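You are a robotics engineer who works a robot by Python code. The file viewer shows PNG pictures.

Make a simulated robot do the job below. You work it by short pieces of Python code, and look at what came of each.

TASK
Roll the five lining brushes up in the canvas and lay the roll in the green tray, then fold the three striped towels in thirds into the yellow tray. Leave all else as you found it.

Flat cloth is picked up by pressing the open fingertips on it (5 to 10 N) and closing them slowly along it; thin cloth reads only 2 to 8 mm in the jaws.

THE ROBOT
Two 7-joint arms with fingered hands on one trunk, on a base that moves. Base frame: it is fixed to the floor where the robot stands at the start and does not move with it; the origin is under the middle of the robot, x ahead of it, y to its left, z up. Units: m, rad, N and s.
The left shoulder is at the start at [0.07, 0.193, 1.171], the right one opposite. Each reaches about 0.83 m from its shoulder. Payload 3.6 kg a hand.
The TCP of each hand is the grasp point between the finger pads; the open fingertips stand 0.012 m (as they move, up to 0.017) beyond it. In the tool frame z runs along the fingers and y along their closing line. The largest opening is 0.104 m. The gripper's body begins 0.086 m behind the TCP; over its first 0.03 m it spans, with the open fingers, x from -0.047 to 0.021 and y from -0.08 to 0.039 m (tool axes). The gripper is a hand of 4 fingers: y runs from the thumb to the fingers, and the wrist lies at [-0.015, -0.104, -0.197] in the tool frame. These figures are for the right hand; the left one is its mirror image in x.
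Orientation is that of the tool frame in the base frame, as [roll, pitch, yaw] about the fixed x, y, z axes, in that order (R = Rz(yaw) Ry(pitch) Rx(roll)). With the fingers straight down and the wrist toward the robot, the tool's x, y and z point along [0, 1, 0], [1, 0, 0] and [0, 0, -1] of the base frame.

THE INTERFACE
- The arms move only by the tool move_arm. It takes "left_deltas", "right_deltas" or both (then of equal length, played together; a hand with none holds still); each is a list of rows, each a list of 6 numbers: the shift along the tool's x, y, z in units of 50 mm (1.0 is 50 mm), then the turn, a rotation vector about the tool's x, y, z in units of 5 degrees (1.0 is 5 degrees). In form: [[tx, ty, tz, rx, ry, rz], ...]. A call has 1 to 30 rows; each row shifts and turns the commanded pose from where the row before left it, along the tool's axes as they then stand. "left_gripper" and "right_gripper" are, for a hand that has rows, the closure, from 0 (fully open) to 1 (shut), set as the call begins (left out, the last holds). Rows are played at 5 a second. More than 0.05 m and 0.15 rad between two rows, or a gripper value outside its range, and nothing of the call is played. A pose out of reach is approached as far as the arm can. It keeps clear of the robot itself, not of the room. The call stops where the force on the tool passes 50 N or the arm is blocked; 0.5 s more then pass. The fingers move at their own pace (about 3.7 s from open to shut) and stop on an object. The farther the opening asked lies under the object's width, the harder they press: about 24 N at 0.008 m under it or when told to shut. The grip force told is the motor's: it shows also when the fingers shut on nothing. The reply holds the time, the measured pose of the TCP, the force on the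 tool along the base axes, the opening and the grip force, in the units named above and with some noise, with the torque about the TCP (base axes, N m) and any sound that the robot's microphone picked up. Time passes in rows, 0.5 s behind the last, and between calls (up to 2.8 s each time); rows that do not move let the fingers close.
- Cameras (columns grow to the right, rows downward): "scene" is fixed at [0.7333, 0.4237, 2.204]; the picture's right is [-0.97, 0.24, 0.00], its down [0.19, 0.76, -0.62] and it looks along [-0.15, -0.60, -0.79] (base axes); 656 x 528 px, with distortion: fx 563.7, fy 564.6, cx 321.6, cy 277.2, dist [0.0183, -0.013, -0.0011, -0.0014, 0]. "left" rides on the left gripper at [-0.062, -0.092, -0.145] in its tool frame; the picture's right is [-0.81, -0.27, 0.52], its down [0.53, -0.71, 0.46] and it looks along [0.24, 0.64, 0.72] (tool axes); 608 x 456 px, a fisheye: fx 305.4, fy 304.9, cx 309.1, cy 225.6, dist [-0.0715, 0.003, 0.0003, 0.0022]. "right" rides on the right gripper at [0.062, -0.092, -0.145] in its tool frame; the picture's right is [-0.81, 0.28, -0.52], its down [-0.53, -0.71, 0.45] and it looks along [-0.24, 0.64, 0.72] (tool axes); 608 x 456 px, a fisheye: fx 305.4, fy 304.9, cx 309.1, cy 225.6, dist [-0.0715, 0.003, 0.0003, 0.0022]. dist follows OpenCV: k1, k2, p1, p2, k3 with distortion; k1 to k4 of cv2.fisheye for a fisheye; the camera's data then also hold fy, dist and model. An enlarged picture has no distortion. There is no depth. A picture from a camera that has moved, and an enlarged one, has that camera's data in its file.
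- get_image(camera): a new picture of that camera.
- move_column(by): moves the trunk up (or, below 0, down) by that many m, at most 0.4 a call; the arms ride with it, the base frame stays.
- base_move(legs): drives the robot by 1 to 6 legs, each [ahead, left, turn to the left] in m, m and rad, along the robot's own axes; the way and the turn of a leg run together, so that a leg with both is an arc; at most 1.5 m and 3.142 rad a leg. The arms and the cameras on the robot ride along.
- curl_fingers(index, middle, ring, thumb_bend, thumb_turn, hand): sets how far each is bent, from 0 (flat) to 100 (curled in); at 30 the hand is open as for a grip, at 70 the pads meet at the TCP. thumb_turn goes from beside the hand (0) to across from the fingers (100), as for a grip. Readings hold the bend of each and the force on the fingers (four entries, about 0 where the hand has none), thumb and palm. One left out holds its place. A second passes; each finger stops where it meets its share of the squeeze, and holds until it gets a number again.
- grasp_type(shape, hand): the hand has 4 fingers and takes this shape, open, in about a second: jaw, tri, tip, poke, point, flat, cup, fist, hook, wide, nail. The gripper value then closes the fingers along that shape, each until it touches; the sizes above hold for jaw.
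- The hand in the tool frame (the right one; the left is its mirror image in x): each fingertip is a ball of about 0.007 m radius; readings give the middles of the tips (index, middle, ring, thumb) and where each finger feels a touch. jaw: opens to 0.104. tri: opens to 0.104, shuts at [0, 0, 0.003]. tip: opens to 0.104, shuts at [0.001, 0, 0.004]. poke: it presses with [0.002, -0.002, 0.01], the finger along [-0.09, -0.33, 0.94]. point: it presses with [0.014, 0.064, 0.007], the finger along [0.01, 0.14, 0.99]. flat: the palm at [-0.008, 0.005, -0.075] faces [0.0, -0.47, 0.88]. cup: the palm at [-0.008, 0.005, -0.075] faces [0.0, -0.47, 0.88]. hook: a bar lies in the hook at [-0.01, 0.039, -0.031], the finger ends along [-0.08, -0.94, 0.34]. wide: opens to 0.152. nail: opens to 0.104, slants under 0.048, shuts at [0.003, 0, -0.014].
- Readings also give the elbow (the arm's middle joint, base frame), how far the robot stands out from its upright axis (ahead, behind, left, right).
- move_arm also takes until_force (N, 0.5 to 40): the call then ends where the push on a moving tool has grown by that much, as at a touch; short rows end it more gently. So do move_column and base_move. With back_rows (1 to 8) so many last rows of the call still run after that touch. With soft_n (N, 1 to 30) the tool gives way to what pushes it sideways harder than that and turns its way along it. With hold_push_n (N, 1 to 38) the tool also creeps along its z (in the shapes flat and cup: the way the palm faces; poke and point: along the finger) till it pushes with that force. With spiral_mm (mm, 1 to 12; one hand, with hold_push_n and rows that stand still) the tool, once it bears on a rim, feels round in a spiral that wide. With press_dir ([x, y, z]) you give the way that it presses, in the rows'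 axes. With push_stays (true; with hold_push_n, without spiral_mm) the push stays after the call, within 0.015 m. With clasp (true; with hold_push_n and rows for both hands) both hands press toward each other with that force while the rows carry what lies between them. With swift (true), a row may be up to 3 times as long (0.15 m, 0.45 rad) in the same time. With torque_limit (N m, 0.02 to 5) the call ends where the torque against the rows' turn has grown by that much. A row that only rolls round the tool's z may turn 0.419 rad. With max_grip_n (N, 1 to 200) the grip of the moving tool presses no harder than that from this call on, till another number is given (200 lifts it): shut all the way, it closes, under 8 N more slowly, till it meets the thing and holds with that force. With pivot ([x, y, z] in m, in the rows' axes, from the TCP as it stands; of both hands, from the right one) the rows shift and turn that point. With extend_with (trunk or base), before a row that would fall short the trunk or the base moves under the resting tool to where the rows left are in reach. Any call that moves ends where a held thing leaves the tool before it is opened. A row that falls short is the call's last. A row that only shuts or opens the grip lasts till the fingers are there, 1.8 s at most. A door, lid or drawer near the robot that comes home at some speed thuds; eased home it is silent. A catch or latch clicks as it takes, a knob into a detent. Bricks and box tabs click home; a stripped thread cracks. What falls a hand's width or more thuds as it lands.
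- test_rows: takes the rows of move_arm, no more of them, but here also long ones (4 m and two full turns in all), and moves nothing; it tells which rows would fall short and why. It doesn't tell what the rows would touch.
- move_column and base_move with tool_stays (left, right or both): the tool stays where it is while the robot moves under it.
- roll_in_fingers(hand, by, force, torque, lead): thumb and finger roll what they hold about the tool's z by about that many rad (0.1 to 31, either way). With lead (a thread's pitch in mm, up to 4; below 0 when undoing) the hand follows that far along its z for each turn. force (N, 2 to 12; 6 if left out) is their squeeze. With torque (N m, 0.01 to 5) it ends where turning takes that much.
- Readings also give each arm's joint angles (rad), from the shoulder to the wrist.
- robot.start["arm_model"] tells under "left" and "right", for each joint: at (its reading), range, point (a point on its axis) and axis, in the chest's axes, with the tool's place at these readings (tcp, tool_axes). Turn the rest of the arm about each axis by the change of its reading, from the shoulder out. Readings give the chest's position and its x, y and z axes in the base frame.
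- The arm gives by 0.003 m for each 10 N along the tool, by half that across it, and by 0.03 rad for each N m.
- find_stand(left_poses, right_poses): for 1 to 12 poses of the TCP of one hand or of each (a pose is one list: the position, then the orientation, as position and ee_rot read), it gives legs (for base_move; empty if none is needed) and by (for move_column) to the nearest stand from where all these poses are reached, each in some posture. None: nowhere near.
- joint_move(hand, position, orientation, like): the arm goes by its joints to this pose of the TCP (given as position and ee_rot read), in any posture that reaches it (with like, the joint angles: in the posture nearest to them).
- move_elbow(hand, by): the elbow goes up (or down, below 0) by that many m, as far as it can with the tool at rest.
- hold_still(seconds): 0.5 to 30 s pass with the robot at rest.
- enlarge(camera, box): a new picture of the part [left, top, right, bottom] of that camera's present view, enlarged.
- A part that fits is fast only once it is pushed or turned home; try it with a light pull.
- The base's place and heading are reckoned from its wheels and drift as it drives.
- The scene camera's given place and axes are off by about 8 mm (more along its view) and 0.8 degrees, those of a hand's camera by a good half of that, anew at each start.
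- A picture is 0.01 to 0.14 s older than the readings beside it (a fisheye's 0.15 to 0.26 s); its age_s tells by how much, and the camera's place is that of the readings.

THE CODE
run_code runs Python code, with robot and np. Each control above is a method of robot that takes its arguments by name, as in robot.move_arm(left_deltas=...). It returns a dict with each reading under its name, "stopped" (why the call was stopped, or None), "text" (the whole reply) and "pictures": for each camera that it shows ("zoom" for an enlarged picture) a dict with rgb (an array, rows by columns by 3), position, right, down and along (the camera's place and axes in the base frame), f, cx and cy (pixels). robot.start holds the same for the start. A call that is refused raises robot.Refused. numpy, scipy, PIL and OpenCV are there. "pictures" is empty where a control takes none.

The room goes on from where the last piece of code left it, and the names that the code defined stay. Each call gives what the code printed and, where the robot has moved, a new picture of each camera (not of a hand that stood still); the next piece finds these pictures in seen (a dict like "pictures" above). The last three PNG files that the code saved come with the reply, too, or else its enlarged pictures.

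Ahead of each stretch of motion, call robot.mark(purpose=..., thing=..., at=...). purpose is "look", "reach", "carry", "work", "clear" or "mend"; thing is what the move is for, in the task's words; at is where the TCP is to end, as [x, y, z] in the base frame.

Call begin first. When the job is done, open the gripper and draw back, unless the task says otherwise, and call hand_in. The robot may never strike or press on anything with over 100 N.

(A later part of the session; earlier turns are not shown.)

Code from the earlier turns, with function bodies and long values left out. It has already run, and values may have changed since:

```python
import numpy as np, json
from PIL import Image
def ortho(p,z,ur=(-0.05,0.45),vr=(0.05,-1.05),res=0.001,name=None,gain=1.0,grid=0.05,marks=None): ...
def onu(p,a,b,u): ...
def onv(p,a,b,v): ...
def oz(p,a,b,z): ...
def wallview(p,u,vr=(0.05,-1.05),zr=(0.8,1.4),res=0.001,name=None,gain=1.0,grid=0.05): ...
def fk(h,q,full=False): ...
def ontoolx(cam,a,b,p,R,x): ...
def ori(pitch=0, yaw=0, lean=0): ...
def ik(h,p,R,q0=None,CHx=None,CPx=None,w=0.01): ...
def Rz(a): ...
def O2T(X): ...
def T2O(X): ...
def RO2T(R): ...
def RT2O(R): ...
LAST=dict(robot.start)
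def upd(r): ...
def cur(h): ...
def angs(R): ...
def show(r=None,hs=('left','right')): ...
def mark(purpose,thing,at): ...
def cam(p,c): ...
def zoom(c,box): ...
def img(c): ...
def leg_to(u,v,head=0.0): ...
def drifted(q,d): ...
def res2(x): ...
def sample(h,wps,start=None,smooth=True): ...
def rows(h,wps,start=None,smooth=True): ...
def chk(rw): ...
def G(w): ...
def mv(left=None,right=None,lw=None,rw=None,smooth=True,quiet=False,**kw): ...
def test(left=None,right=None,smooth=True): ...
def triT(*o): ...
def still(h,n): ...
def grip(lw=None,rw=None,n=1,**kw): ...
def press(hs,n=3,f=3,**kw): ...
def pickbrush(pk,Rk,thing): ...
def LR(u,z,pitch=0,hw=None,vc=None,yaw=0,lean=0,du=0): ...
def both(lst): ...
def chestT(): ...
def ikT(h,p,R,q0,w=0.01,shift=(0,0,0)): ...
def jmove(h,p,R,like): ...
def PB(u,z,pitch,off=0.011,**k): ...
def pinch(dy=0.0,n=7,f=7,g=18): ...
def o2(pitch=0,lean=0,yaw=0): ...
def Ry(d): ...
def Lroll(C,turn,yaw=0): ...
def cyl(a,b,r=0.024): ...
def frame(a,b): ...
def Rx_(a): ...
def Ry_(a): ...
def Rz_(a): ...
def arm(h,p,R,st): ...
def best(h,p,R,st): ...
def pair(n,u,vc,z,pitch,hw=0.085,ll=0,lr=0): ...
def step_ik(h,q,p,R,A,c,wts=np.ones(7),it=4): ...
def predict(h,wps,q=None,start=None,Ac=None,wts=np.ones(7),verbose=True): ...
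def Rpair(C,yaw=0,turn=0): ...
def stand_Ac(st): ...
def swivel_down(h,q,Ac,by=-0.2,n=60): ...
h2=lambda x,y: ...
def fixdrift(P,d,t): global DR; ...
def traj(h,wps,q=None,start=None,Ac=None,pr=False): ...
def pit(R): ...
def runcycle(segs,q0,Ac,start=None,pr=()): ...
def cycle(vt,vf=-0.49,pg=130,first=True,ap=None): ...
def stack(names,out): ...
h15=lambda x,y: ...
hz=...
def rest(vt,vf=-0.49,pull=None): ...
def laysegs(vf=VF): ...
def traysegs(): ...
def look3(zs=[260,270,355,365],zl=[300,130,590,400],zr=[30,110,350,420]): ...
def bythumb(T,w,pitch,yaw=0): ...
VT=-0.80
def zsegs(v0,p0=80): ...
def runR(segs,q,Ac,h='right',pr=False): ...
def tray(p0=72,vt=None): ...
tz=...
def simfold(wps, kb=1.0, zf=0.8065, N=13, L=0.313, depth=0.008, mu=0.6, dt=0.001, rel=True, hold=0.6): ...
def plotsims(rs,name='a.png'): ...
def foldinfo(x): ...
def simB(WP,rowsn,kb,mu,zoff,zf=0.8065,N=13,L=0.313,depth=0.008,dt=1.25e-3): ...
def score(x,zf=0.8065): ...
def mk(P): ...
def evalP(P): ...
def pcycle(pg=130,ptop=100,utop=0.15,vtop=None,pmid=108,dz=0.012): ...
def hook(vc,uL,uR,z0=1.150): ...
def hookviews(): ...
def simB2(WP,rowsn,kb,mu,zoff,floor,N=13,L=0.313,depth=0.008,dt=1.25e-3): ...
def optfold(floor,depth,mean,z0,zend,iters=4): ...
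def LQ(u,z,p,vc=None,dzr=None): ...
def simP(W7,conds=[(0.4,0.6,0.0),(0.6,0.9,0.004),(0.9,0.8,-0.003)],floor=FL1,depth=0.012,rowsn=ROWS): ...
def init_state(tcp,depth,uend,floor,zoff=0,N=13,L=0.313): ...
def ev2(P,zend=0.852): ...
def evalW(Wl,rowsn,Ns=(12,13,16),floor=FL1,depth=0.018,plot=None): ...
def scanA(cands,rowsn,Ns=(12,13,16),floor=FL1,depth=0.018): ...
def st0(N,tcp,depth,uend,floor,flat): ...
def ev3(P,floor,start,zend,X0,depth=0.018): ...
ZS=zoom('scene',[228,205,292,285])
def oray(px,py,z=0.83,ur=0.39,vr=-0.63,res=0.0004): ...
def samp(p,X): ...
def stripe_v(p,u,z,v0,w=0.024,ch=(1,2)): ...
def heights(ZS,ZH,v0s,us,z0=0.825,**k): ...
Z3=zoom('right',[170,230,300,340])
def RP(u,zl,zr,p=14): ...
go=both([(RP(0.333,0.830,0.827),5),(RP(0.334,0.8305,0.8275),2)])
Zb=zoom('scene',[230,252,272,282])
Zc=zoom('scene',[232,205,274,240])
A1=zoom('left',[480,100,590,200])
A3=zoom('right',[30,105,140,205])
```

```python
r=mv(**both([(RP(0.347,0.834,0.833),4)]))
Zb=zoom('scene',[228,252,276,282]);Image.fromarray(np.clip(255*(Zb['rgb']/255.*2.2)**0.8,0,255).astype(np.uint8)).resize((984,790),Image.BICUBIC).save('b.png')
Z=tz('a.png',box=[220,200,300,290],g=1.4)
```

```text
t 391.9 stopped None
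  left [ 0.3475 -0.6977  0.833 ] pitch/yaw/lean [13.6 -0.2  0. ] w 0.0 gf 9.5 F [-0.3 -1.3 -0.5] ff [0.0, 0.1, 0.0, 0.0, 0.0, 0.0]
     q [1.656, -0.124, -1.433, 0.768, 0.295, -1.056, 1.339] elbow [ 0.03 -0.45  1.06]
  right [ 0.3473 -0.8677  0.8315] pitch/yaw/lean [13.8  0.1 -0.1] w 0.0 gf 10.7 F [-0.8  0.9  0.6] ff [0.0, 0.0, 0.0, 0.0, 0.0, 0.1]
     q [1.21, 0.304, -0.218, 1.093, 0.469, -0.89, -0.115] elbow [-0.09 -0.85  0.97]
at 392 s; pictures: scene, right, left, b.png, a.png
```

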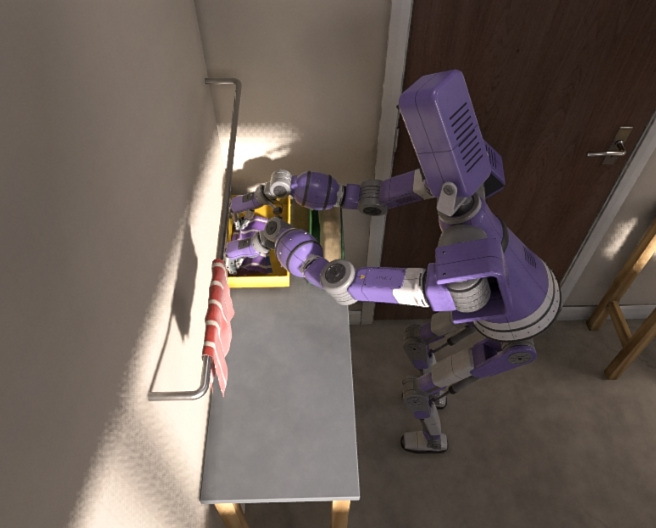

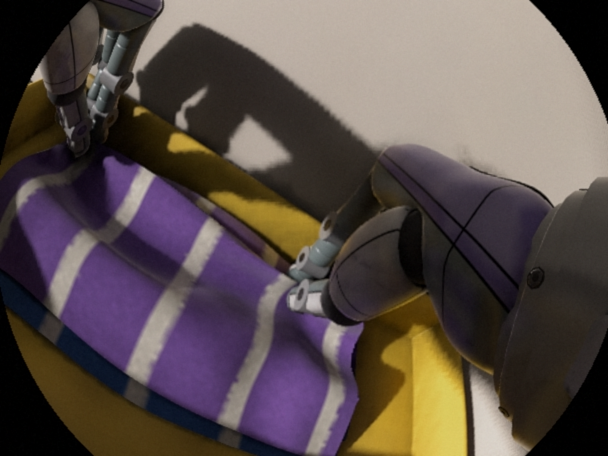

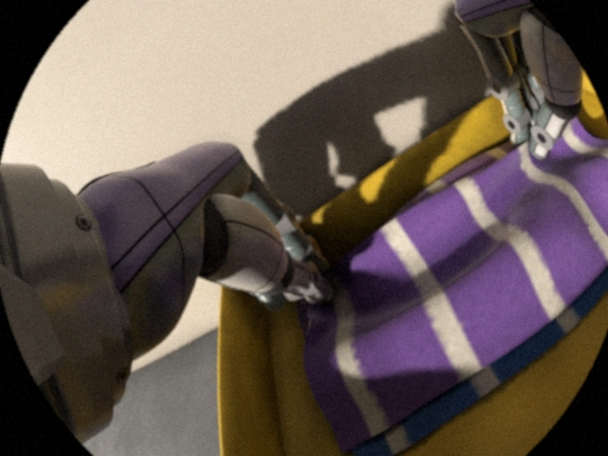

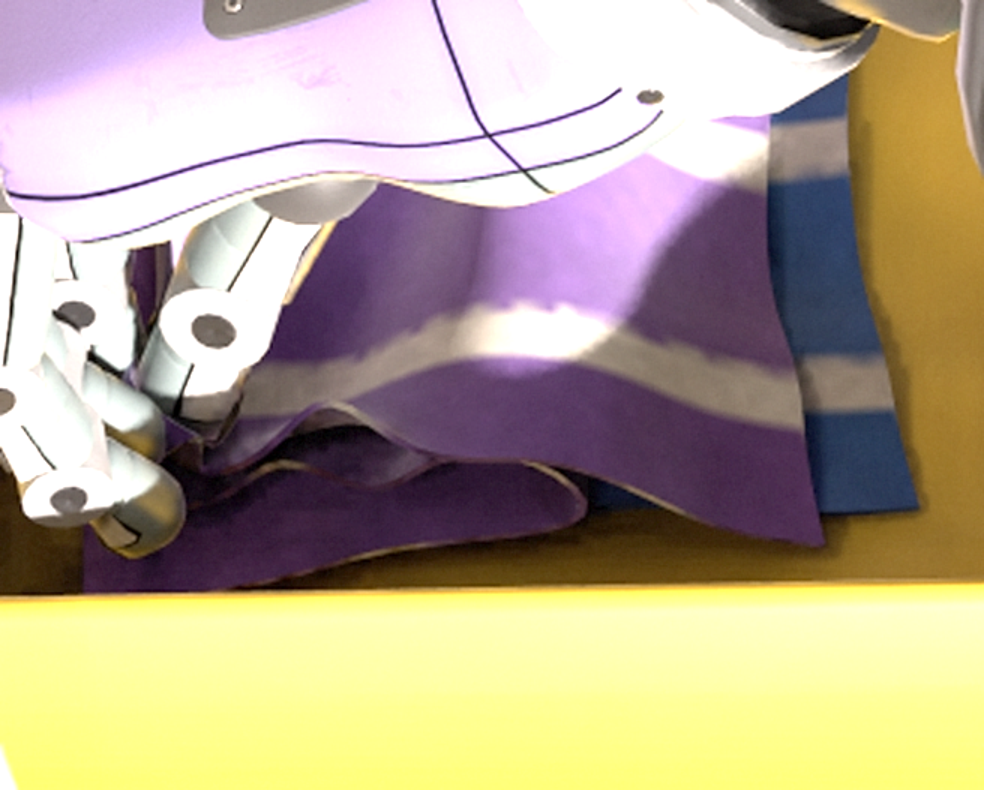

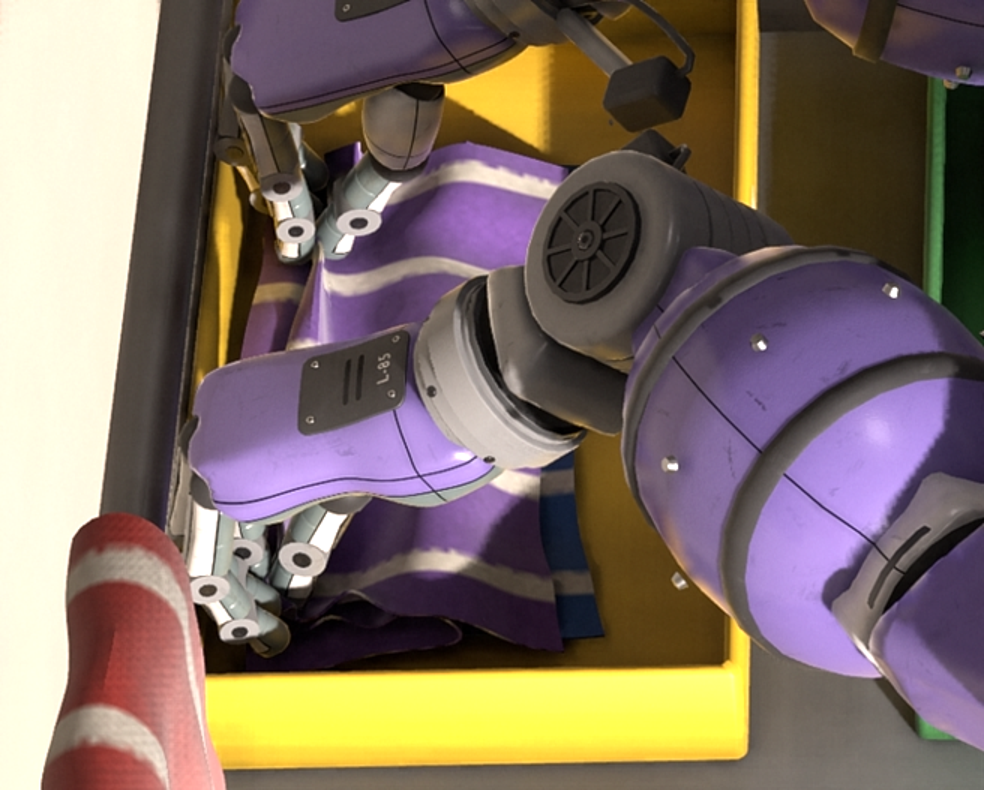

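```python
mark('clear','purple striped towel',[0.25,-0.783,0.96])
go=both([(RP(0.347,0.836,0.835),2),(RP(0.347,0.846,0.845),2),(RP(0.338,0.875,0.875,17),2),(RP(0.25,0.96,0.96,32),5)])
r=mv(**go,lw=0.015,rw=0.015)
Zb=zoom('scene',[228,245,280,282]);Image.fromarray(np.clip(255*(Zb['rgb']/255.*2.0)**0.8,0,255).astype(np.uint8)).resize((984,790),Image.BICUBIC).save('b.png')
Z=tz('a.png',box=[220,200,300,290],g=1.4)
```

```text
t 394.6 stopped None
  left [ 0.2503 -0.6981  0.9602] pitch/yaw/lean [31.9  0.2  0. ] w 0.0148 gf 0.1 F [ 0.1 -1.6 -0.9] ff [0.0, 0.0, 0.0, 0.0, 0.0, 0.0]
     q [1.74, 0.073, -1.532, 1.606, 0.051, -1.667, 1.581] elbow [ 0.05 -0.39  1.08]
  right [ 0.2502 -0.8681  0.96  ] pitch/yaw/lean [31.7  0.3 -0.2] w 0.016 gf 0.0 F [-0.4 -0.3  0. ] ff [0.1, 0.0, 0.1, 0.0, 0.0, 0.0]
     q [0.841, 0.464, -0.014, 1.911, 0.492, -1.018, 0.056] elbow [-0.19 -0.88  0.92]
at 395 s; pictures: scene, right, left, b.png, a.png
```

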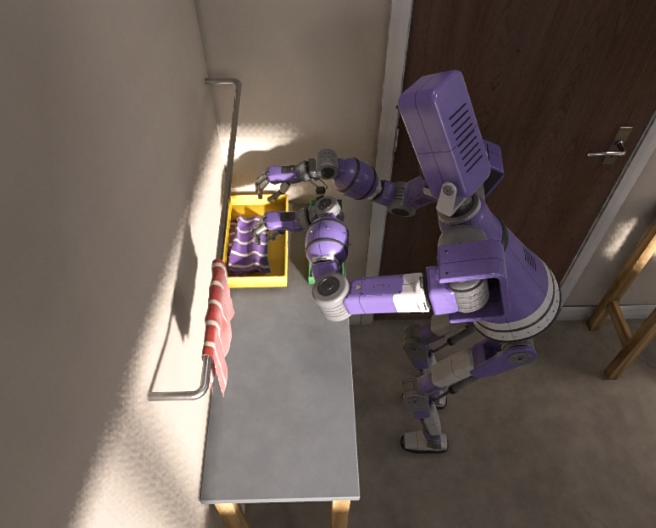

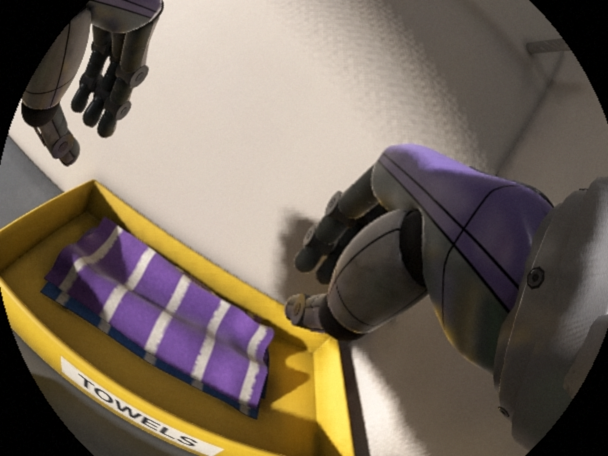

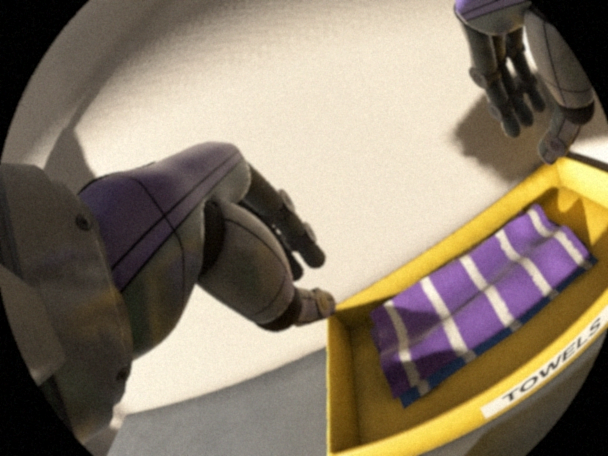

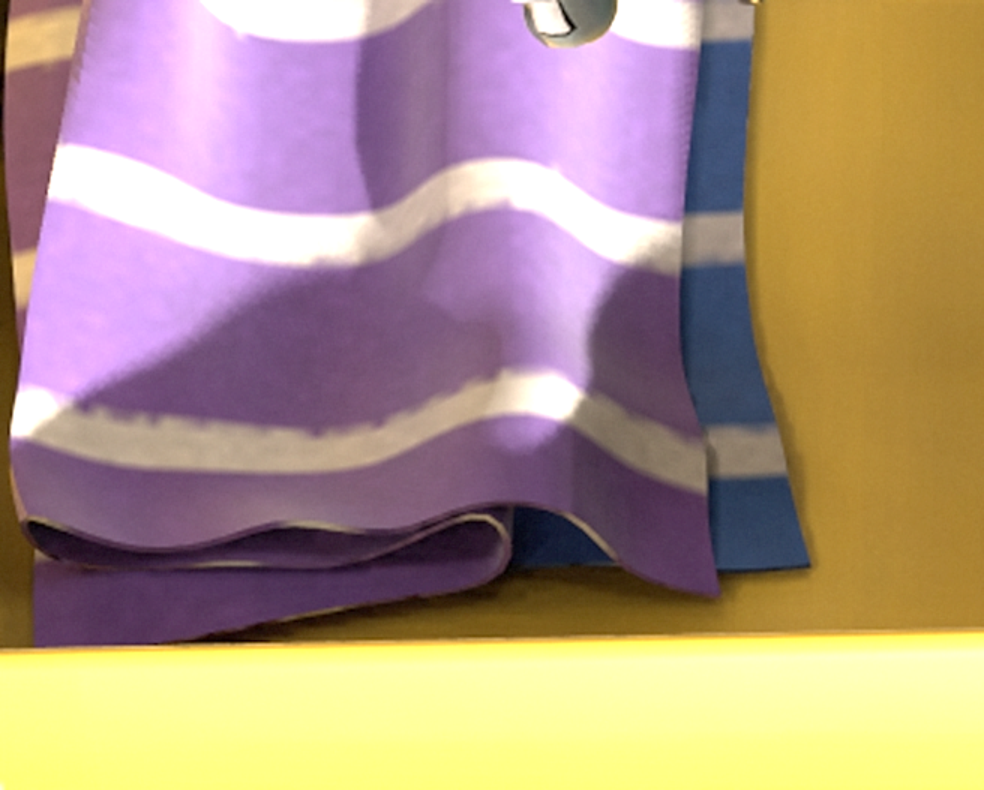

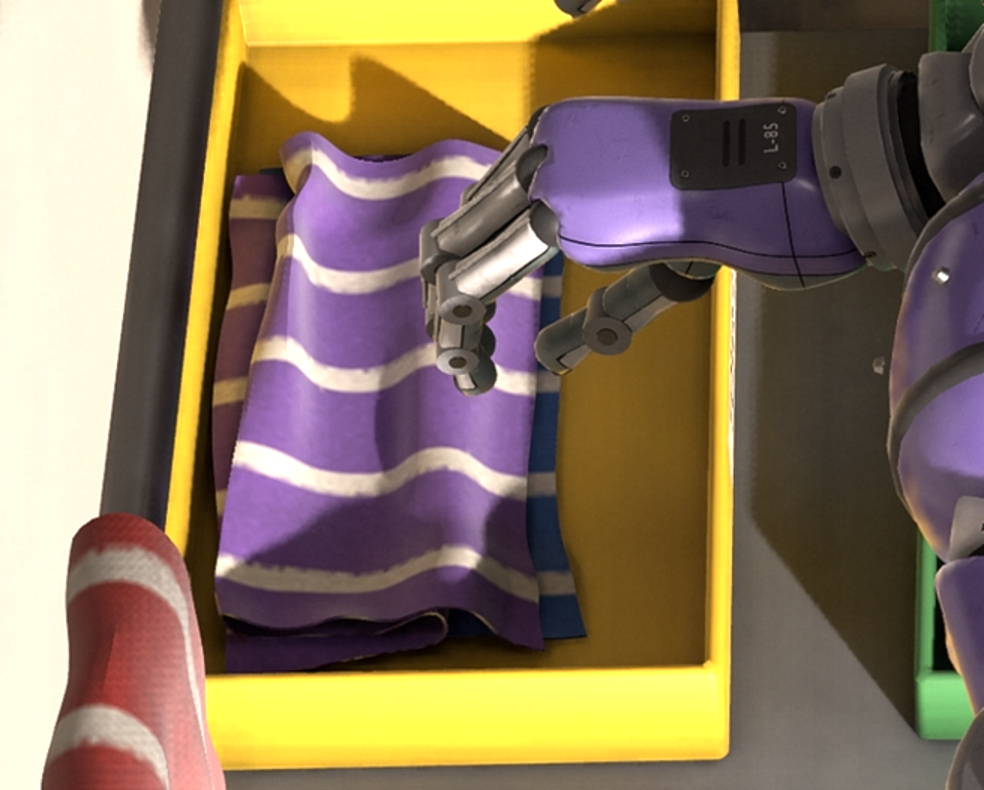

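```python
ZL=zoom('left',[330,170,608,430]);ZR=zoom('right',[20,190,300,440]);ZS=zoom('scene',[222,205,292,290])
ortho(ZS,0.825,name='a.png',gain=1.5,ur=(0.17,0.40),vr=(-0.62,-0.97),res=0.0004,grid=0.02)
us=np.arange(0.254,0.375,0.008);print('     ',' '.join('%3.0f'%(u*1000) for u in us))
for ZH in(ZL,ZR): H_=heights(ZS,ZH,[-0.705,-0.753,-0.802,-0.85,-0.895],us);print()
prof=[(35,645),(200,635),(340,610),(470,588),(503,570),(510,545),(490,516),(450,522),(390,553),(300,568),(180,566),(80,562),(40,545),(25,520),(60,525),(140,550),(220,543),(290,521),(380,530),(450,516),(520,505),(570,516),(620,562),(670,588),(718,598)]
Pp=np.array([onv(Zb,*h15(*p),-0.675) for p in prof]);s=np.r_[0,np.cumsum(np.linalg.norm(np.diff(Pp,axis=0),axis=1))]
for p,a,b in zip(prof,Pp,s): print(p,a.round(3),round(b,3))
for px,z in [((705,662),0.85),((718,662),0.85),((728,757),0.8),((738,180),0.85),((226,20),0.85)]: print(px,oz(Z,*h15(*px),z).round(3))
```

```text
254 262 270 278 286 294 302 310 318 326 334 342 350 358 366 374
-0.705   7  12  18  26  28  26  20  15  14  13  14  16  18  20  26 nan
-0.753 nan   4  10  16  24  25  22  15  11  10  13  17  24  29  31 nan
-0.802  27   2   9  13  28  61  24  16   9  11  12  17  32  31   0 nan
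-0.850  62  70  34  22   7   0   0  16   8   6  13  16  34   0   0   0
-0.895 nan  70  26   0   0  25  22   0   0   0  13  23 nan   0   0   0

-0.705   7  12  18  26  28  26  21  16  14  14  15  16  18  21  26 nan
-0.753   8   5  10  16  24  25  23  18  11  11  13  17  24  29  32 nan
-0.802  23   4   9  13  28  31  25  19  14  12  13  18  32  33 nan nan
-0.850  43  42  30  21  16  13  22  21  16  14  15  17  34  33 nan nan
-0.895 nan  33  24   0   0  25  22  12   5  14  15  25 nan nan   0   0

(35, 645) [ 0.367 -0.675  0.803] 0.0
(200, 635) [ 0.339 -0.675  0.805] 0.028
(340, 610) [ 0.315 -0.675  0.811] 0.052
(470, 588) [ 0.293 -0.675  0.816] 0.075
(503, 570) [ 0.287 -0.675  0.82 ] 0.082
(510, 545) [ 0.285 -0.675  0.827] 0.089
(490, 516) [ 0.288 -0.675  0.835] 0.097
(450, 522) [ 0.295 -0.675  0.833] 0.104
(390, 553) [ 0.305 -0.675  0.825] 0.117
(300, 568) [ 0.32  -0.675  0.822] 0.133
(180, 566) [ 0.34  -0.675  0.823] 0.152
(80, 562) [ 0.356 -0.675  0.825] 0.169
(40, 545) [ 0.362 -0.675  0.83 ] 0.176
(25, 520) [ 0.364 -0.675  0.836] 0.183
(60, 525) [ 0.358 -0.675  0.835] 0.189
(140, 550) [ 0.346 -0.675  0.828] 0.203
(220, 543) [ 0.333 -0.675  0.829] 0.216
(290, 521) [ 0.321 -0.675  0.834] 0.229
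(380, 530) [ 0.306 -0.675  0.832] 0.244
(450, 516) [ 0.294 -0.675  0.835] 0.256
(520, 505) [ 0.283 -0.675  0.837] 0.268
(570, 516) [ 0.275 -0.675  0.834] 0.277
(620, 562) [ 0.268 -0.675  0.822] 0.291
(670, 588) [ 0.26  -0.675  0.815] 0.302
(718, 598) [ 0.253 -0.675  0.812] 0.31
(705, 662) [ 0.193 -0.639  0.85 ]
(718, 662) [ 0.188 -0.639  0.85 ]
(728, 757) [ 0.187 -0.635  0.8  ]
(738, 180) [ 0.185 -0.867  0.85 ]
(226, 20) [ 0.382 -0.957  0.85 ]
at 395 s; pictures: a.png
```

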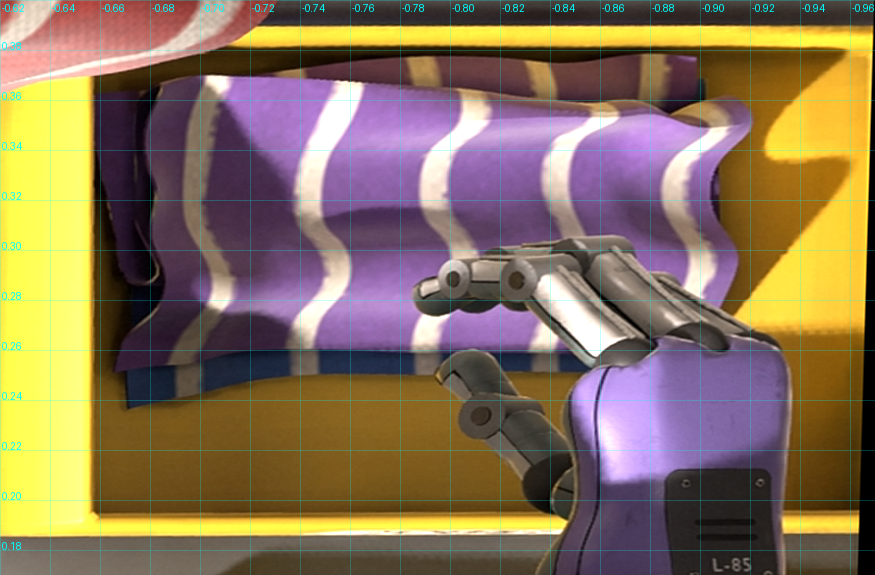

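```python
S=zoom('scene',[180,240,260,410]);Image.fromarray(np.clip(S['rgb']*1.1,0,255).astype(np.uint8)).resize((984,790),Image.BICUBIC).save('b.png')
wallview(S,0.29,vr=(-0.02,-0.40),zr=(1.1,1.35),res=0.0005,name='a.png',grid=0.02)
print(LAST['robot x, y, heading'],O2T([*LAST['robot x, y, heading'][:2],0]),LAST['stands out'],chestT())
VR=-0.21
q0={h:LAST[h+'_joint angles'] for h in('left','right')}
def redsegs(vc,vtop=None):
    vtop=vc if vtop is None else vtop
    return {'appr':[(LR(0.24,1.145,130,vc=vc),14)],
     'grip':[(LR(0.285,1.151,130,vc=vc),3),(LR(0.285,1.172,130,vc=vc),2),(LR(0.272,1.175,130,vc=vc),2)],
     'pull':[(LR(0.205,1.26,108,vc=vc),5),(LR(0.15,1.52,100,vc=vtop),10)]}
for st in[(-0.3366,-0.33,0.0),(-0.3366,-0.24,-0.14),(-0.3366,-0.24,0.0),(-0.3366,-0.12,-0.14),(-0.3366,0.046,-0.14)]:
    print(st);runcycle(redsegs(VR),q0,stand_Ac(st))
```

```text
[0.1123, -0.4088, -0.336] [-0.3366 -0.5263  0.    ] [0.66, 0.26, 0.26, 0.4] (array([[ 0.8755,  0.1372,  0.4634],
       [-0.1212,  0.9906, -0.0641],
       [-0.4679, -0.0001,  0.8838]]), array([-0.2828, -0.536 ,  1.1807]))
(-0.3366, -0.33, 0.0)
l appr   [ 1.8   0.72 -1.96  1.47 -1.55 -1.98  2.39] el [-0.03  0.05  1.1 ] elv -0.12 elz 1.08 wrz 0.94 e 0.000 m 0.03 dq 0.14
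l grip   [ 1.85  0.69 -1.92  1.38 -1.49 -1.9   2.46] el [-0.02  0.04  1.11] elv 0.02 elz 1.09 wrz 0.94 e 0.000 m 0.05 dq 0.11
l pull   [ 2.76  1.13 -1.55  2.22 -0.12 -1.09  1.62] el [-0.14  0.13  1.28] elv 0.06 elz 1.12 wrz 0.99 e 0.000 m 0.12 dq 0.21
r appr   [ 0.93 -0.38 -0.17  1.2  -0.2   1.21 -0.31] el [-0.12 -0.4   0.92] elv -0.64 elz 0.87 wrz 0.94 e 0.000 m 0.02 dq 0.18
r grip   [ 1.06 -0.39 -0.14  1.1  -0.18  1.19 -0.31] el [-0.09 -0.4   0.95] elv -0.40 elz 0.94 wrz 0.94 e 0.000 m 0.01 dq 0.13
r pull   [ 1.74 -0.39 -0.46  1.96  2.44  0.99 -2.85] el [ 0.01 -0.39  1.11] elv -0.40 elz 0.91 wrz 0.99 e 0.000 m 0.01 dq 0.46
(-0.3366, -0.24, -0.14)
l appr   [ 1.78  0.73 -1.95  1.58 -1.59 -2.01  2.14] el [0.02 0.09 1.09] elv -0.09 elz 1.08 wrz 0.94 e 0.000 m 0.00 dq 0.13
l grip   [ 1.84  0.71 -1.92  1.51 -1.52 -1.93  2.22] el [0.03 0.09 1.11] elv 0.07 elz 1.09 wrz 0.94 e 0.000 m 0.02 dq 0.10
l pull   [ 2.68  0.99 -1.41  2.28 -0.08 -1.37  1.4 ] el [-0.05  0.16  1.29] elv 0.11 elz 1.12 wrz 0.99 e 0.000 m 0.04 dq 0.19
r appr   [ 0.94 -0.27 -0.28  1.23 -0.06  1.18 -0.22] el [-0.13 -0.37  0.92] elv -0.58 elz 0.87 wrz 0.94 e 0.000 m 0.13 dq 0.18
r grip   [ 1.08 -0.29 -0.25  1.12 -0.05  1.16 -0.22] el [-0.09 -0.37  0.94] elv -0.37 elz 0.93 wrz 0.94 e 0.000 m 0.11 dq 0.14
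r pull   [ 1.7  -0.38 -0.32  2.04 -0.44 -0.93  0.15] el [-0.   -0.36  1.1 ] elv -0.37 elz 0.90 wrz 0.99 e 0.016 m 0.00 dq 0.69
(-0.3366, -0.24, 0.0)
l appr   [ 1.81  0.52 -1.98  1.45 -1.54 -1.99  2.21] el [0.01 0.08 1.09] elv -0.04 elz 1.08 wrz 0.94 e 0.000 m 0.02 dq 0.13
l grip   [ 1.86  0.49 -1.94  1.36 -1.47 -1.91  2.29] el [0.01 0.08 1.11] elv 0.06 elz 1.09 wrz 0.94 e 0.000 m 0.04 dq 0.11
l pull   [ 2.66  0.83 -1.45  2.2  -0.12 -1.35  1.51] el [-0.08  0.16  1.31] elv 0.10 elz 1.12 wrz 0.99 e 0.000 m 0.14 dq 0.21
r appr   [ 0.87 -0.18 -0.17  1.39 -0.05  1.12 -0.22] el [-0.12 -0.37  0.9 ] elv -0.56 elz 0.87 wrz 0.94 e 0.000 m 0.22 dq 0.17
r grip   [ 1.   -0.19 -0.15  1.3  -0.04  1.08 -0.22] el [-0.09 -0.37  0.92] elv -0.37 elz 0.91 wrz 0.94 e 0.000 m 0.21 dq 0.12
r pull   [ 1.69 -0.39 -0.2   2.13 -0.4  -0.97 -0.05] el [ 0.01 -0.31  1.1 ] elv -0.36 elz 0.89 wrz 0.99 e 0.000 m 0.01 dq 0.31
(-0.3366, -0.12, -0.14)
l appr   [ 1.78  0.41 -1.94  1.43 -1.55 -1.99  1.98] el [0.05 0.12 1.08] elv 0.02 elz 1.08 wrz 0.94 e 0.000 m 0.02 dq 0.13
l grip   [ 1.83  0.4  -1.9   1.35 -1.48 -1.92  2.07] el [0.06 0.12 1.1 ] elv 0.10 elz 1.08 wrz 0.94 e 0.000 m 0.04 dq 0.11
l pull   [ 2.49  0.54 -1.25  2.12 -0.24 -1.58  1.2 ] el [0.03 0.16 1.3 ] elv 0.13 elz 1.11 wrz 0.99 e 0.000 m 0.13 dq 0.20
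r appr   [ 0.95  0.   -0.25  1.33  0.14  1.13 -0.12] el [-0.13 -0.34  0.91] elv -0.46 elz 0.87 wrz 0.94 e 0.000 m 0.41 dq 0.17
r grip   [ 1.07 -0.02 -0.24  1.23  0.15  1.11 -0.11] el [-0.1  -0.34  0.93] elv -0.34 elz 0.92 wrz 0.94 e 0.000 m 0.37 dq 0.13
r pull   [ 1.71 -0.32  0.03  2.14  0.   -0.97 -0.21] el [ 0.   -0.26  1.1 ] elv -0.34 elz 0.89 wrz 0.99 e 0.000 m 0.08 dq 0.23
(-0.3366, 0.046, -0.14)
l appr   [ 1.8  -0.17 -2.1   0.85 -1.21 -2.    2.06] el [0.04 0.11 1.08] elv 0.11 elz 1.08 wrz 0.94 e 0.000 m 0.00 dq 0.15
l grip   [ 1.83 -0.19 -2.06  0.72 -1.17 -1.91  2.17] el [0.04 0.1  1.09] elv 0.07 elz 1.06 wrz 0.94 e 0.000 m 0.06 dq 0.20
l pull   [ 2.52  0.02 -1.35  1.64 -0.37 -1.64  1.24] el [0.03 0.17 1.32] elv 0.13 elz 1.12 wrz 0.99 e 0.000 m 0.08 dq 0.31
r appr   [ 1.04  0.36 -0.25  1.18  0.42  1.25  0.06] el [-0.13 -0.28  0.94] elv -0.31 elz 0.90 wrz 0.94 e 0.000 m 0.54 dq 0.18
r grip   [ 1.17  0.33 -0.27  1.07  0.41  1.22  0.08] el [-0.1  -0.28  0.96] elv -0.28 elz 0.95 wrz 0.94 e 0.000 m 0.67 dq 0.14
r pull   [ 1.69  0.31  0.17  2.    0.5  -0.84 -0.01] el [-0.03 -0.29  1.09] elv -0.31 elz 0.92 wrz 0.99 e 0.000 m 0.36 dq 0.25
at 395 s; pictures: b.png, a.png
```

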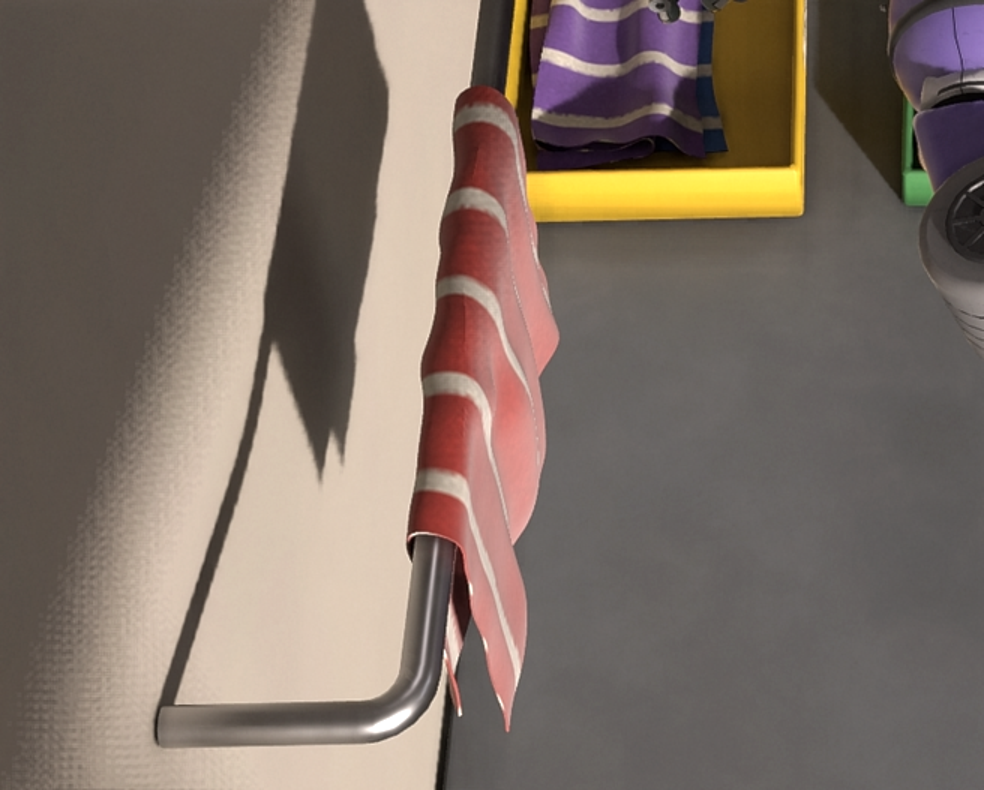

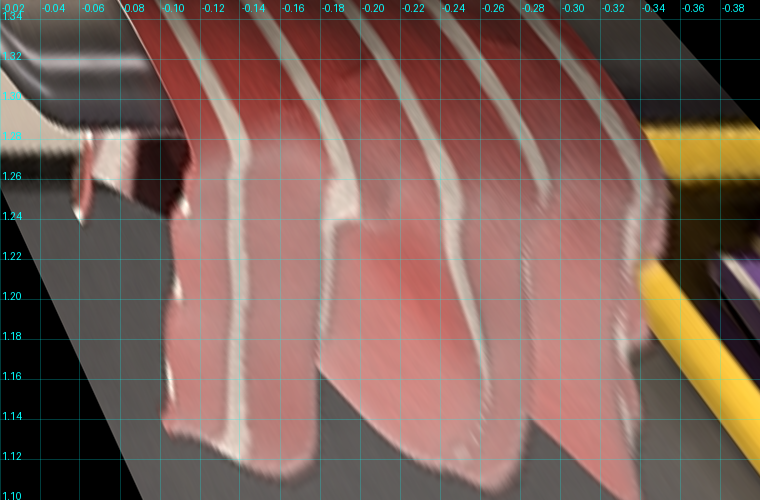

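```python
ST0=(-0.3366,-0.5263,-0.14)
def sim_red(vs,dtop,pr=()):
    st=(-0.3366,vs,-0.14);dv=vs-ST0[1]
    s={'appr':[(LR(0.222,1.03,66,vc=(VR*0.6+(-0.783+dv)*0.4)),6),(LR(0.24,1.145,130,vc=VR),10)],
     'grip':[(LR(0.285,1.151,130,vc=VR),3),(LR(0.285,1.172,130,vc=VR),2),(LR(0.272,1.175,130,vc=VR),2)],
     'pull':[(LR(0.205,1.26,108,vc=VR),5),(LR(0.15,1.52,100,vc=VR-dtop),10)]}
    A_,c_=chestT();q=runcycle(s,q0,(A_,c_+[0,dv,0]),pr=pr)
    vb=VR-dtop-dv;print('back at vc',vb)
    s2={'down':[(LR(0.2,1.34,74,vc=(vb+2*VT)/3),9),(LR(0.33,1.13,66,vc=VT),10)],'A':[(LR(0.218,0.97,52,vc=VT),10)],'B':[(LR(0.29,0.94,45,vc=VT),4),(LR(0.33,0.897,35,vc=VT),4)],'C':[(LR(0.255,0.848,20,vc=VT),7)]}
    runcycle(s2,q,(A_,c_))
for vs,dt_ in[(-0.16,0.03),(-0.12,0.0),(-0.12,0.04),(-0.08,0.02)]:
    print(vs,dt_);sim_red(vs,dt_)
```

```text
-0.16 0.03
l appr   [ 1.79  0.53 -1.95  1.51 -1.57 -2.    2.02] el [0.05 0.11 1.09] elv -0.00 elz 1.07 wrz 0.94 e 0.000 m 0.01 dq 0.14
l grip   [ 1.84  0.51 -1.91  1.44 -1.5  -1.93  2.1 ] el [0.05 0.11 1.1 ] elv 0.09 elz 1.08 wrz 0.94 e 0.000 m 0.03 dq 0.10
l pull   [ 2.54  0.59 -1.29  2.14 -0.2  -1.58  1.25] el [0.02 0.14 1.31] elv 0.13 elz 1.11 wrz 0.99 e 0.000 m 0.13 dq 0.19
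r appr   [ 0.92 -0.16 -0.16  1.33 -0.06  1.13 -0.06] el [-0.13 -0.33  0.9 ] elv -0.50 elz 0.86 wrz 0.94 e 0.000 m 0.24 dq 0.16
r grip   [ 1.05 -0.18 -0.14  1.23 -0.06  1.1  -0.07] el [-0.1  -0.33  0.93] elv -0.33 elz 0.92 wrz 0.94 e 0.000 m 0.22 dq 0.13
r pull   [ 1.71 -0.25 -0.05  2.14 -0.06 -0.98 -0.08] el [ 0.01 -0.32  1.1 ] elv -0.33 elz 0.89 wrz 0.99 e 0.000 m 0.14 dq 0.23
back at vc -0.6063
l down   [ 1.98  0.01 -1.65  1.4  -0.29 -1.55  1.67] el [ 0.07 -0.42  1.14] elv -0.42 elz 1.14 wrz 1.11 e 0.000 m 0.12 dq 0.09
l A      [ 1.72 -0.01 -1.76  1.63 -0.3  -1.83  1.73] el [ 0.05 -0.42  1.06] elv -0.42 elz 1.06 wrz 1.01 e 0.000 m 0.18 dq 0.04
l B      [ 1.7  -0.05 -1.63  1.12 -0.03 -1.3   1.69] el [ 0.04 -0.43  1.06] elv -0.43 elz 1.06 wrz 1.00 e 0.000 m 0.26 dq 0.08
l C      [ 1.63 -0.01 -1.58  1.31  0.15 -1.43  1.62] el [ 0.04 -0.42  1.04] elv -0.43 elz 1.04 wrz 1.00 e 0.000 m 0.36 dq 0.03
r down   [ 1.11  0.11  0.26  1.71  0.7  -0.68 -0.56] el [-0.1  -0.8   0.94] elv -0.80 elz 0.94 wrz 1.11 e 0.000 m 0.19 dq 0.09
r A      [ 0.63  0.11  0.36  2.    0.78 -0.76 -0.57] el [-0.23 -0.78  0.87] elv -0.80 elz 0.87 wrz 1.01 e 0.000 m 0.51 dq 0.05
r B      [ 0.99  0.1   0.24  1.45  0.51 -0.82 -0.53] el [-0.12 -0.79  0.91] elv -0.79 elz 0.87 wrz 1.00 e 0.000 m 0.50 dq 0.08
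r C      [ 0.87  0.12  0.25  1.64  0.4  -1.11 -0.41] el [-0.16 -0.79  0.89] elv -0.79 elz 0.89 wrz 1.00 e 0.000 m 0.50 dq 0.05
-0.12 0.0
l appr   [ 1.79  0.41 -1.96  1.45 -1.54 -2.    1.98] el [0.06 0.12 1.08] elv 0.03 elz 1.07 wrz 0.94 e 0.000 m 0.01 dq 0.12
l grip   [ 1.84  0.4  -1.92  1.37 -1.47 -1.93  2.06] el [0.06 0.11 1.1 ] elv 0.10 elz 1.08 wrz 0.94 e 0.000 m 0.03 dq 0.11
l pull   [ 2.51  0.55 -1.26  2.12 -0.22 -1.59  1.22] el [0.03 0.16 1.3 ] elv 0.13 elz 1.11 wrz 0.99 e 0.000 m 0.12 dq 0.20
r appr   [ 0.93 -0.06 -0.17  1.35  0.03  1.12 -0.05] el [-0.13 -0.32  0.9 ] elv -0.46 elz 0.86 wrz 0.94 e 0.000 m 0.34 dq 0.16
r grip   [ 1.06 -0.08 -0.16  1.25  0.03  1.09 -0.05] el [-0.1  -0.32  0.93] elv -0.32 elz 0.92 wrz 0.94 e 0.000 m 0.32 dq 0.13
r pull   [ 1.71 -0.22 -0.03  2.14 -0.03 -0.98 -0.07] el [ 0.01 -0.29  1.1 ] elv -0.32 elz 0.89 wrz 0.99 e 0.000 m 0.18 dq 0.23
back at vc -0.6163
l down   [ 1.95  0.01 -1.62  1.4  -0.32 -1.54  1.65] el [ 0.07 -0.41  1.14] elv -0.41 elz 1.14 wrz 1.11 e 0.000 m 0.13 dq 0.09
l A      [ 1.69 -0.01 -1.73  1.63 -0.33 -1.82  1.7 ] el [ 0.04 -0.42  1.05] elv -0.42 elz 1.05 wrz 1.01 e 0.000 m 0.19 dq 0.04
l B      [ 1.68 -0.05 -1.6   1.12 -0.06 -1.3   1.66] el [ 0.04 -0.43  1.06] elv -0.43 elz 1.06 wrz 1.00 e 0.000 m 0.27 dq 0.08
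l C      [ 1.61 -0.01 -1.55  1.31  0.13 -1.44  1.59] el [ 0.03 -0.42  1.04] elv -0.43 elz 1.04 wrz 1.00 e 0.000 m 0.36 dq 0.03
r down   [ 1.11  0.12  0.26  1.71  0.7  -0.67 -0.55] el [-0.1  -0.8   0.94] elv -0.80 elz 0.94 wrz 1.11 e 0.000 m 0.22 dq 0.09
r A      [ 0.63  0.12  0.35  2.    0.78 -0.75 -0.56] el [-0.23 -0.79  0.87] elv -0.80 elz 0.87 wrz 1.01 e 0.000 m 0.51 dq 0.05
r B      [ 0.99  0.11  0.23  1.45  0.51 -0.81 -0.52] el [-0.12 -0.79  0.91] elv -0.79 elz 0.87 wrz 1.00 e 0.000 m 0.51 dq 0.08
r C      [ 0.86  0.13  0.24  1.64  0.4  -1.11 -0.4 ] el [-0.16 -0.79  0.89] elv -0.79 elz 0.89 wrz 1.00 e 0.000 m 0.51 dq 0.05
-0.12 0.04
l appr   [ 1.79  0.41 -1.96  1.45 -1.54 -2.    1.98] el [0.06 0.12 1.08] elv 0.03 elz 1.07 wrz 0.94 e 0.000 m 0.01 dq 0.12
l grip   [ 1.84  0.4  -1.92  1.37 -1.47 -1.93  2.06] el [0.06 0.11 1.1 ] elv 0.10 elz 1.08 wrz 0.94 e 0.000 m 0.03 dq 0.11
l pull   [ 2.5   0.42 -1.27  2.03 -0.27 -1.62  1.2 ] el [0.04 0.12 1.31] elv 0.12 elz 1.11 wrz 0.99 e 0.000 m 0.12 dq 0.20
r appr   [ 0.93 -0.06 -0.17  1.35  0.03  1.12 -0.05] el [-0.13 -0.32  0.9 ] elv -0.46 elz 0.86 wrz 0.94 e 0.000 m 0.34 dq 0.16
r grip   [ 1.06 -0.08 -0.16  1.25  0.03  1.09 -0.05] el [-0.1  -0.32  0.93] elv -0.32 elz 0.92 wrz 0.94 e 0.000 m 0.32 dq 0.13
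r pull   [ 1.72 -0.08  0.02  2.14  0.09 -0.98 -0.03] el [ 0.01 -0.34  1.1 ] elv -0.34 elz 0.89 wrz 0.99 e 0.000 m 0.21 dq 0.23
back at vc -0.6563
l down   [ 1.93  0.02 -1.6   1.4  -0.35 -1.54  1.63] el [ 0.06 -0.41  1.13] elv -0.41 elz 1.13 wrz 1.11 e 0.000 m 0.13 dq 0.08
l A      [ 1.67 -0.   -1.71  1.63 -0.36 -1.81  1.68] el [ 0.04 -0.42  1.05] elv -0.42 elz 1.05 wrz 1.01 e 0.000 m 0.19 dq 0.04
l B      [ 1.66 -0.05 -1.57  1.12 -0.08 -1.3   1.65] el [ 0.04 -0.43  1.05] elv -0.43 elz 1.05 wrz 1.00 e 0.000 m 0.27 dq 0.08
l C      [ 1.59 -0.01 -1.52  1.31  0.11 -1.44  1.57] el [ 0.03 -0.42  1.03] elv -0.43 elz 1.03 wrz 1.00 e 0.000 m 0.36 dq 0.03
r down   [ 1.09  0.17  0.2   1.71  0.69 -0.63 -0.47] el [-0.1  -0.82  0.94] elv -0.82 elz 0.94 wrz 1.11 e 0.000 m 0.28 dq 0.08
r A      [ 0.6   0.19  0.3   2.    0.76 -0.7  -0.47] el [-0.24 -0.81  0.87] elv -0.81 elz 0.87 wrz 1.01 e 0.000 m 0.51 dq 0.05
r B      [ 0.98  0.16  0.17  1.45  0.53 -0.78 -0.45] el [-0.13 -0.81  0.91] elv -0.81 elz 0.88 wrz 1.00 e 0.000 m 0.56 dq 0.08
r C      [ 0.85  0.19  0.18  1.64  0.43 -1.08 -0.33] el [-0.17 -0.81  0.9 ] elv -0.81 elz 0.90 wrz 1.00 e 0.000 m 0.56 dq 0.05
-0.08 0.02
l appr   [ 1.8   0.29 -1.98  1.36 -1.49 -2.01  1.96] el [0.06 0.12 1.08] elv 0.07 elz 1.07 wrz 0.94 e 0.000 m 0.00 dq 0.13
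l grip   [ 1.85  0.28 -1.93  1.28 -1.43 -1.93  2.04] el [0.07 0.12 1.1 ] elv 0.10 elz 1.08 wrz 0.94 e 0.000 m 0.03 dq 0.11
l pull   [ 2.48  0.35 -1.26  1.98 -0.31 -1.63  1.17] el [0.04 0.14 1.3 ] elv 0.14 elz 1.11 wrz 0.99 e 0.000 m 0.11 dq 0.20
r appr   [ 0.94  0.04 -0.17  1.35  0.12  1.13 -0.03] el [-0.13 -0.31  0.9 ] elv -0.43 elz 0.87 wrz 0.94 e 0.000 m 0.36 dq 0.16
r grip   [ 1.07  0.02 -0.17  1.24  0.12  1.1  -0.02] el [-0.1  -0.31  0.93] elv -0.31 elz 0.92 wrz 0.94 e 0.000 m 0.42 dq 0.13
r pull   [ 1.72 -0.01  0.04  2.13  0.16 -0.98 -0.02] el [ 0.01 -0.32  1.1 ] elv -0.32 elz 0.89 wrz 0.99 e 0.000 m 0.21 dq 0.23
back at vc -0.6762999999999999
l down   [ 1.91  0.02 -1.57  1.4  -0.37 -1.53  1.61] el [ 0.06 -0.41  1.13] elv -0.41 elz 1.13 wrz 1.11 e 0.000 m 0.14 dq 0.08
l A      [ 1.65 -0.   -1.68  1.63 -0.38 -1.8   1.66] el [ 0.04 -0.42  1.04] elv -0.42 elz 1.04 wrz 1.01 e 0.000 m 0.20 dq 0.04
l B      [ 1.65 -0.05 -1.55  1.12 -0.1  -1.3   1.63] el [ 0.04 -0.43  1.05] elv -0.43 elz 1.05 wrz 1.00 e 0.000 m 0.28 dq 0.08
l C      [ 1.57 -0.01 -1.5   1.31  0.08 -1.44  1.55] el [ 0.03 -0.42  1.03] elv -0.43 elz 1.03 wrz 1.00 e 0.000 m 0.36 dq 0.03
r down   [ 1.09  0.2   0.18  1.71  0.68 -0.61 -0.43] el [-0.11 -0.82  0.94] elv -0.83 elz 0.94 wrz 1.11 e 0.000 m 0.30 dq 0.08
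r A      [ 0.59  0.22  0.28  2.    0.75 -0.68 -0.44] el [-0.24 -0.81  0.87] elv -0.82 elz 0.87 wrz 1.01 e 0.000 m 0.51 dq 0.05
r B      [ 0.98  0.18  0.14  1.45  0.53 -0.77 -0.42] el [-0.13 -0.81  0.92] elv -0.81 elz 0.88 wrz 1.00 e 0.000 m 0.58 dq 0.08
r C      [ 0.85  0.21  0.16  1.64  0.44 -1.07 -0.3 ] el [-0.17 -0.82  0.9 ] elv -0.82 elz 0.90 wrz 1.00 e 0.000 m 0.59 dq 0.05
at 395 s; pictures: none, as the robot has not moved
```

```python
lg=leg_to(-0.3366,-0.12,-0.14);print(lg)
lg[2]=0.0 if abs(lg[2])<0.01 else lg[2]
mark('reach','red striped towel',[0.272,VR,1.175])
r=upd(robot.base_move(legs=[lg]));show(r)
print(LAST['robot x, y, heading'],O2T([*LAST['robot x, y, heading'][:2],0]))
print(r['text'][:600])
```

```text
[-0.056820999261216726, 0.4022770023667275, 0.0006976771776454616]
t 398.8 stopped None
  left [ 0.2498 -0.3001  0.9602] pitch/yaw/lean [31.8  0.4  0.1] w 0.0148 gf 0.0 F [ 0.1 -1.4 -0.6] ff [0.0, 0.1, 0.1, 0.0, 0.1, 0.0]
     q [1.738, 0.073, -1.531, 1.607, 0.052, -1.667, 1.58] elbow [0.05 0.   1.07]
  right [ 0.2509 -0.4701  0.9596] pitch/yaw/lean [31.7  0.4 -0.1] w 0.016 gf 0.1 F [-0.4  0.1  0.1] ff [0.1, 0.0, 0.0, 0.0, 0.0, 0.0]
     q [0.843, 0.464, -0.016, 1.908, 0.494, -1.016, 0.054] elbow [-0.19 -0.49  0.92]
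[0.1882, -0.0202, -0.328] [-0.3376 -0.1303  0.    ]
t: 398.8
left_position: [0.7315, -0.3007, 0.9602]
left_ee_rot: [2.587, -0.001, 1.382]
left_force: [-0.2, -1.4, -0.6]
left_torque: [0.07, -0.09, 0.17]
left_width: 0.0148
left_grasp_force: 0.0
left_shape: jaw
left_bend: [64.0, 64.0, 64.0, 64.0, 100.0]
left_finger forces: [0.0, 0.1, 0.1, 0.0, 0.1, 0.0]
left_fingertips: [[-0.0061, 0.0156, 0.0046], [0.0116, 0.0148, 0.0041], [0.0277, 0.0147, -0.0003], [0.0008, -0.0164, 0.0023]]
left_joint angles: [1.738, 0.073, -1.531, 1.607, 0.052, -1.667, 1.58]
left_elbow: [0.599, 0.035, 1.074]
right_position: [0.6995, -0.4677, 0.9596]
right_ee_rot: [2.588, 0.002,
at 399 s; pictures: scene, right, left
```

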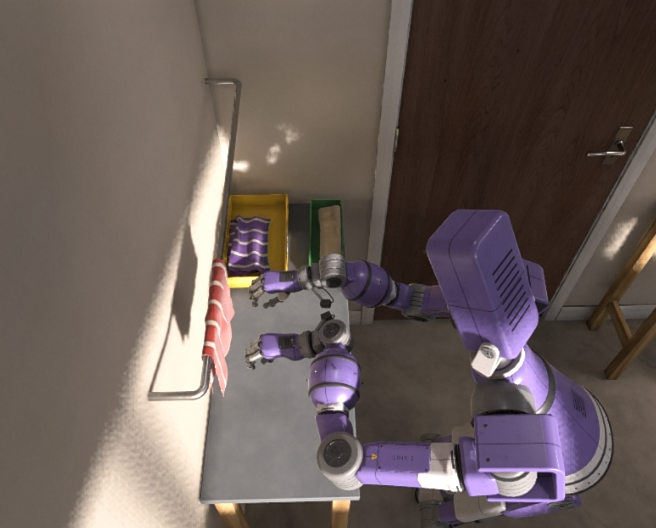

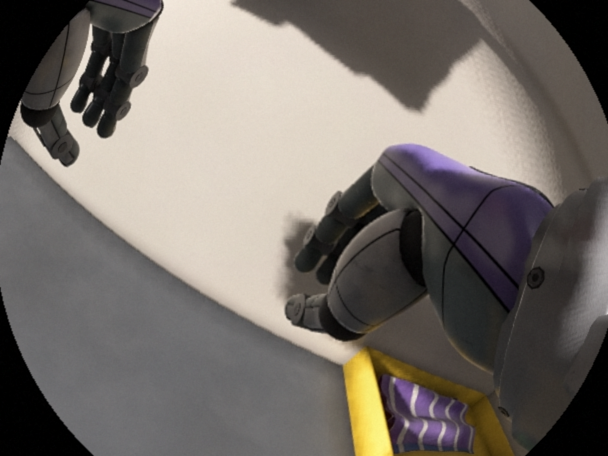

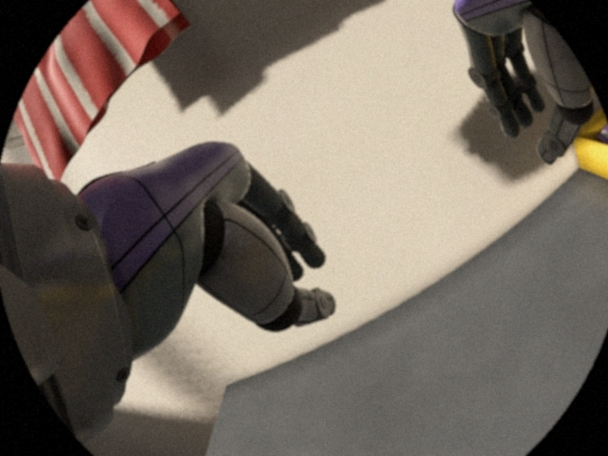

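```python
A1=zoom('left',[190,345,270,425]);A2=zoom('right',[325,320,405,400])
Image.fromarray(np.clip(np.hstack([A1['rgb'],A2['rgb']])*1.2,0,255).astype(np.uint8)).save('a.png')
ZS=zoom('scene',[220,188,350,292]);Image.fromarray(np.clip(ZS['rgb']*1.4,0,255).astype(np.uint8)).resize((984,790),Image.BICUBIC).save('b.png')
print(oz(seen_L:=img('left'),227,384,0.799),oz(img('right'),366,350,0.848))
```

```text
[ 0.3915 -0.0143  0.799 ] [ 0.3842 -0.6479  0.848 ]
at 399 s; pictures: a.png, b.png
```

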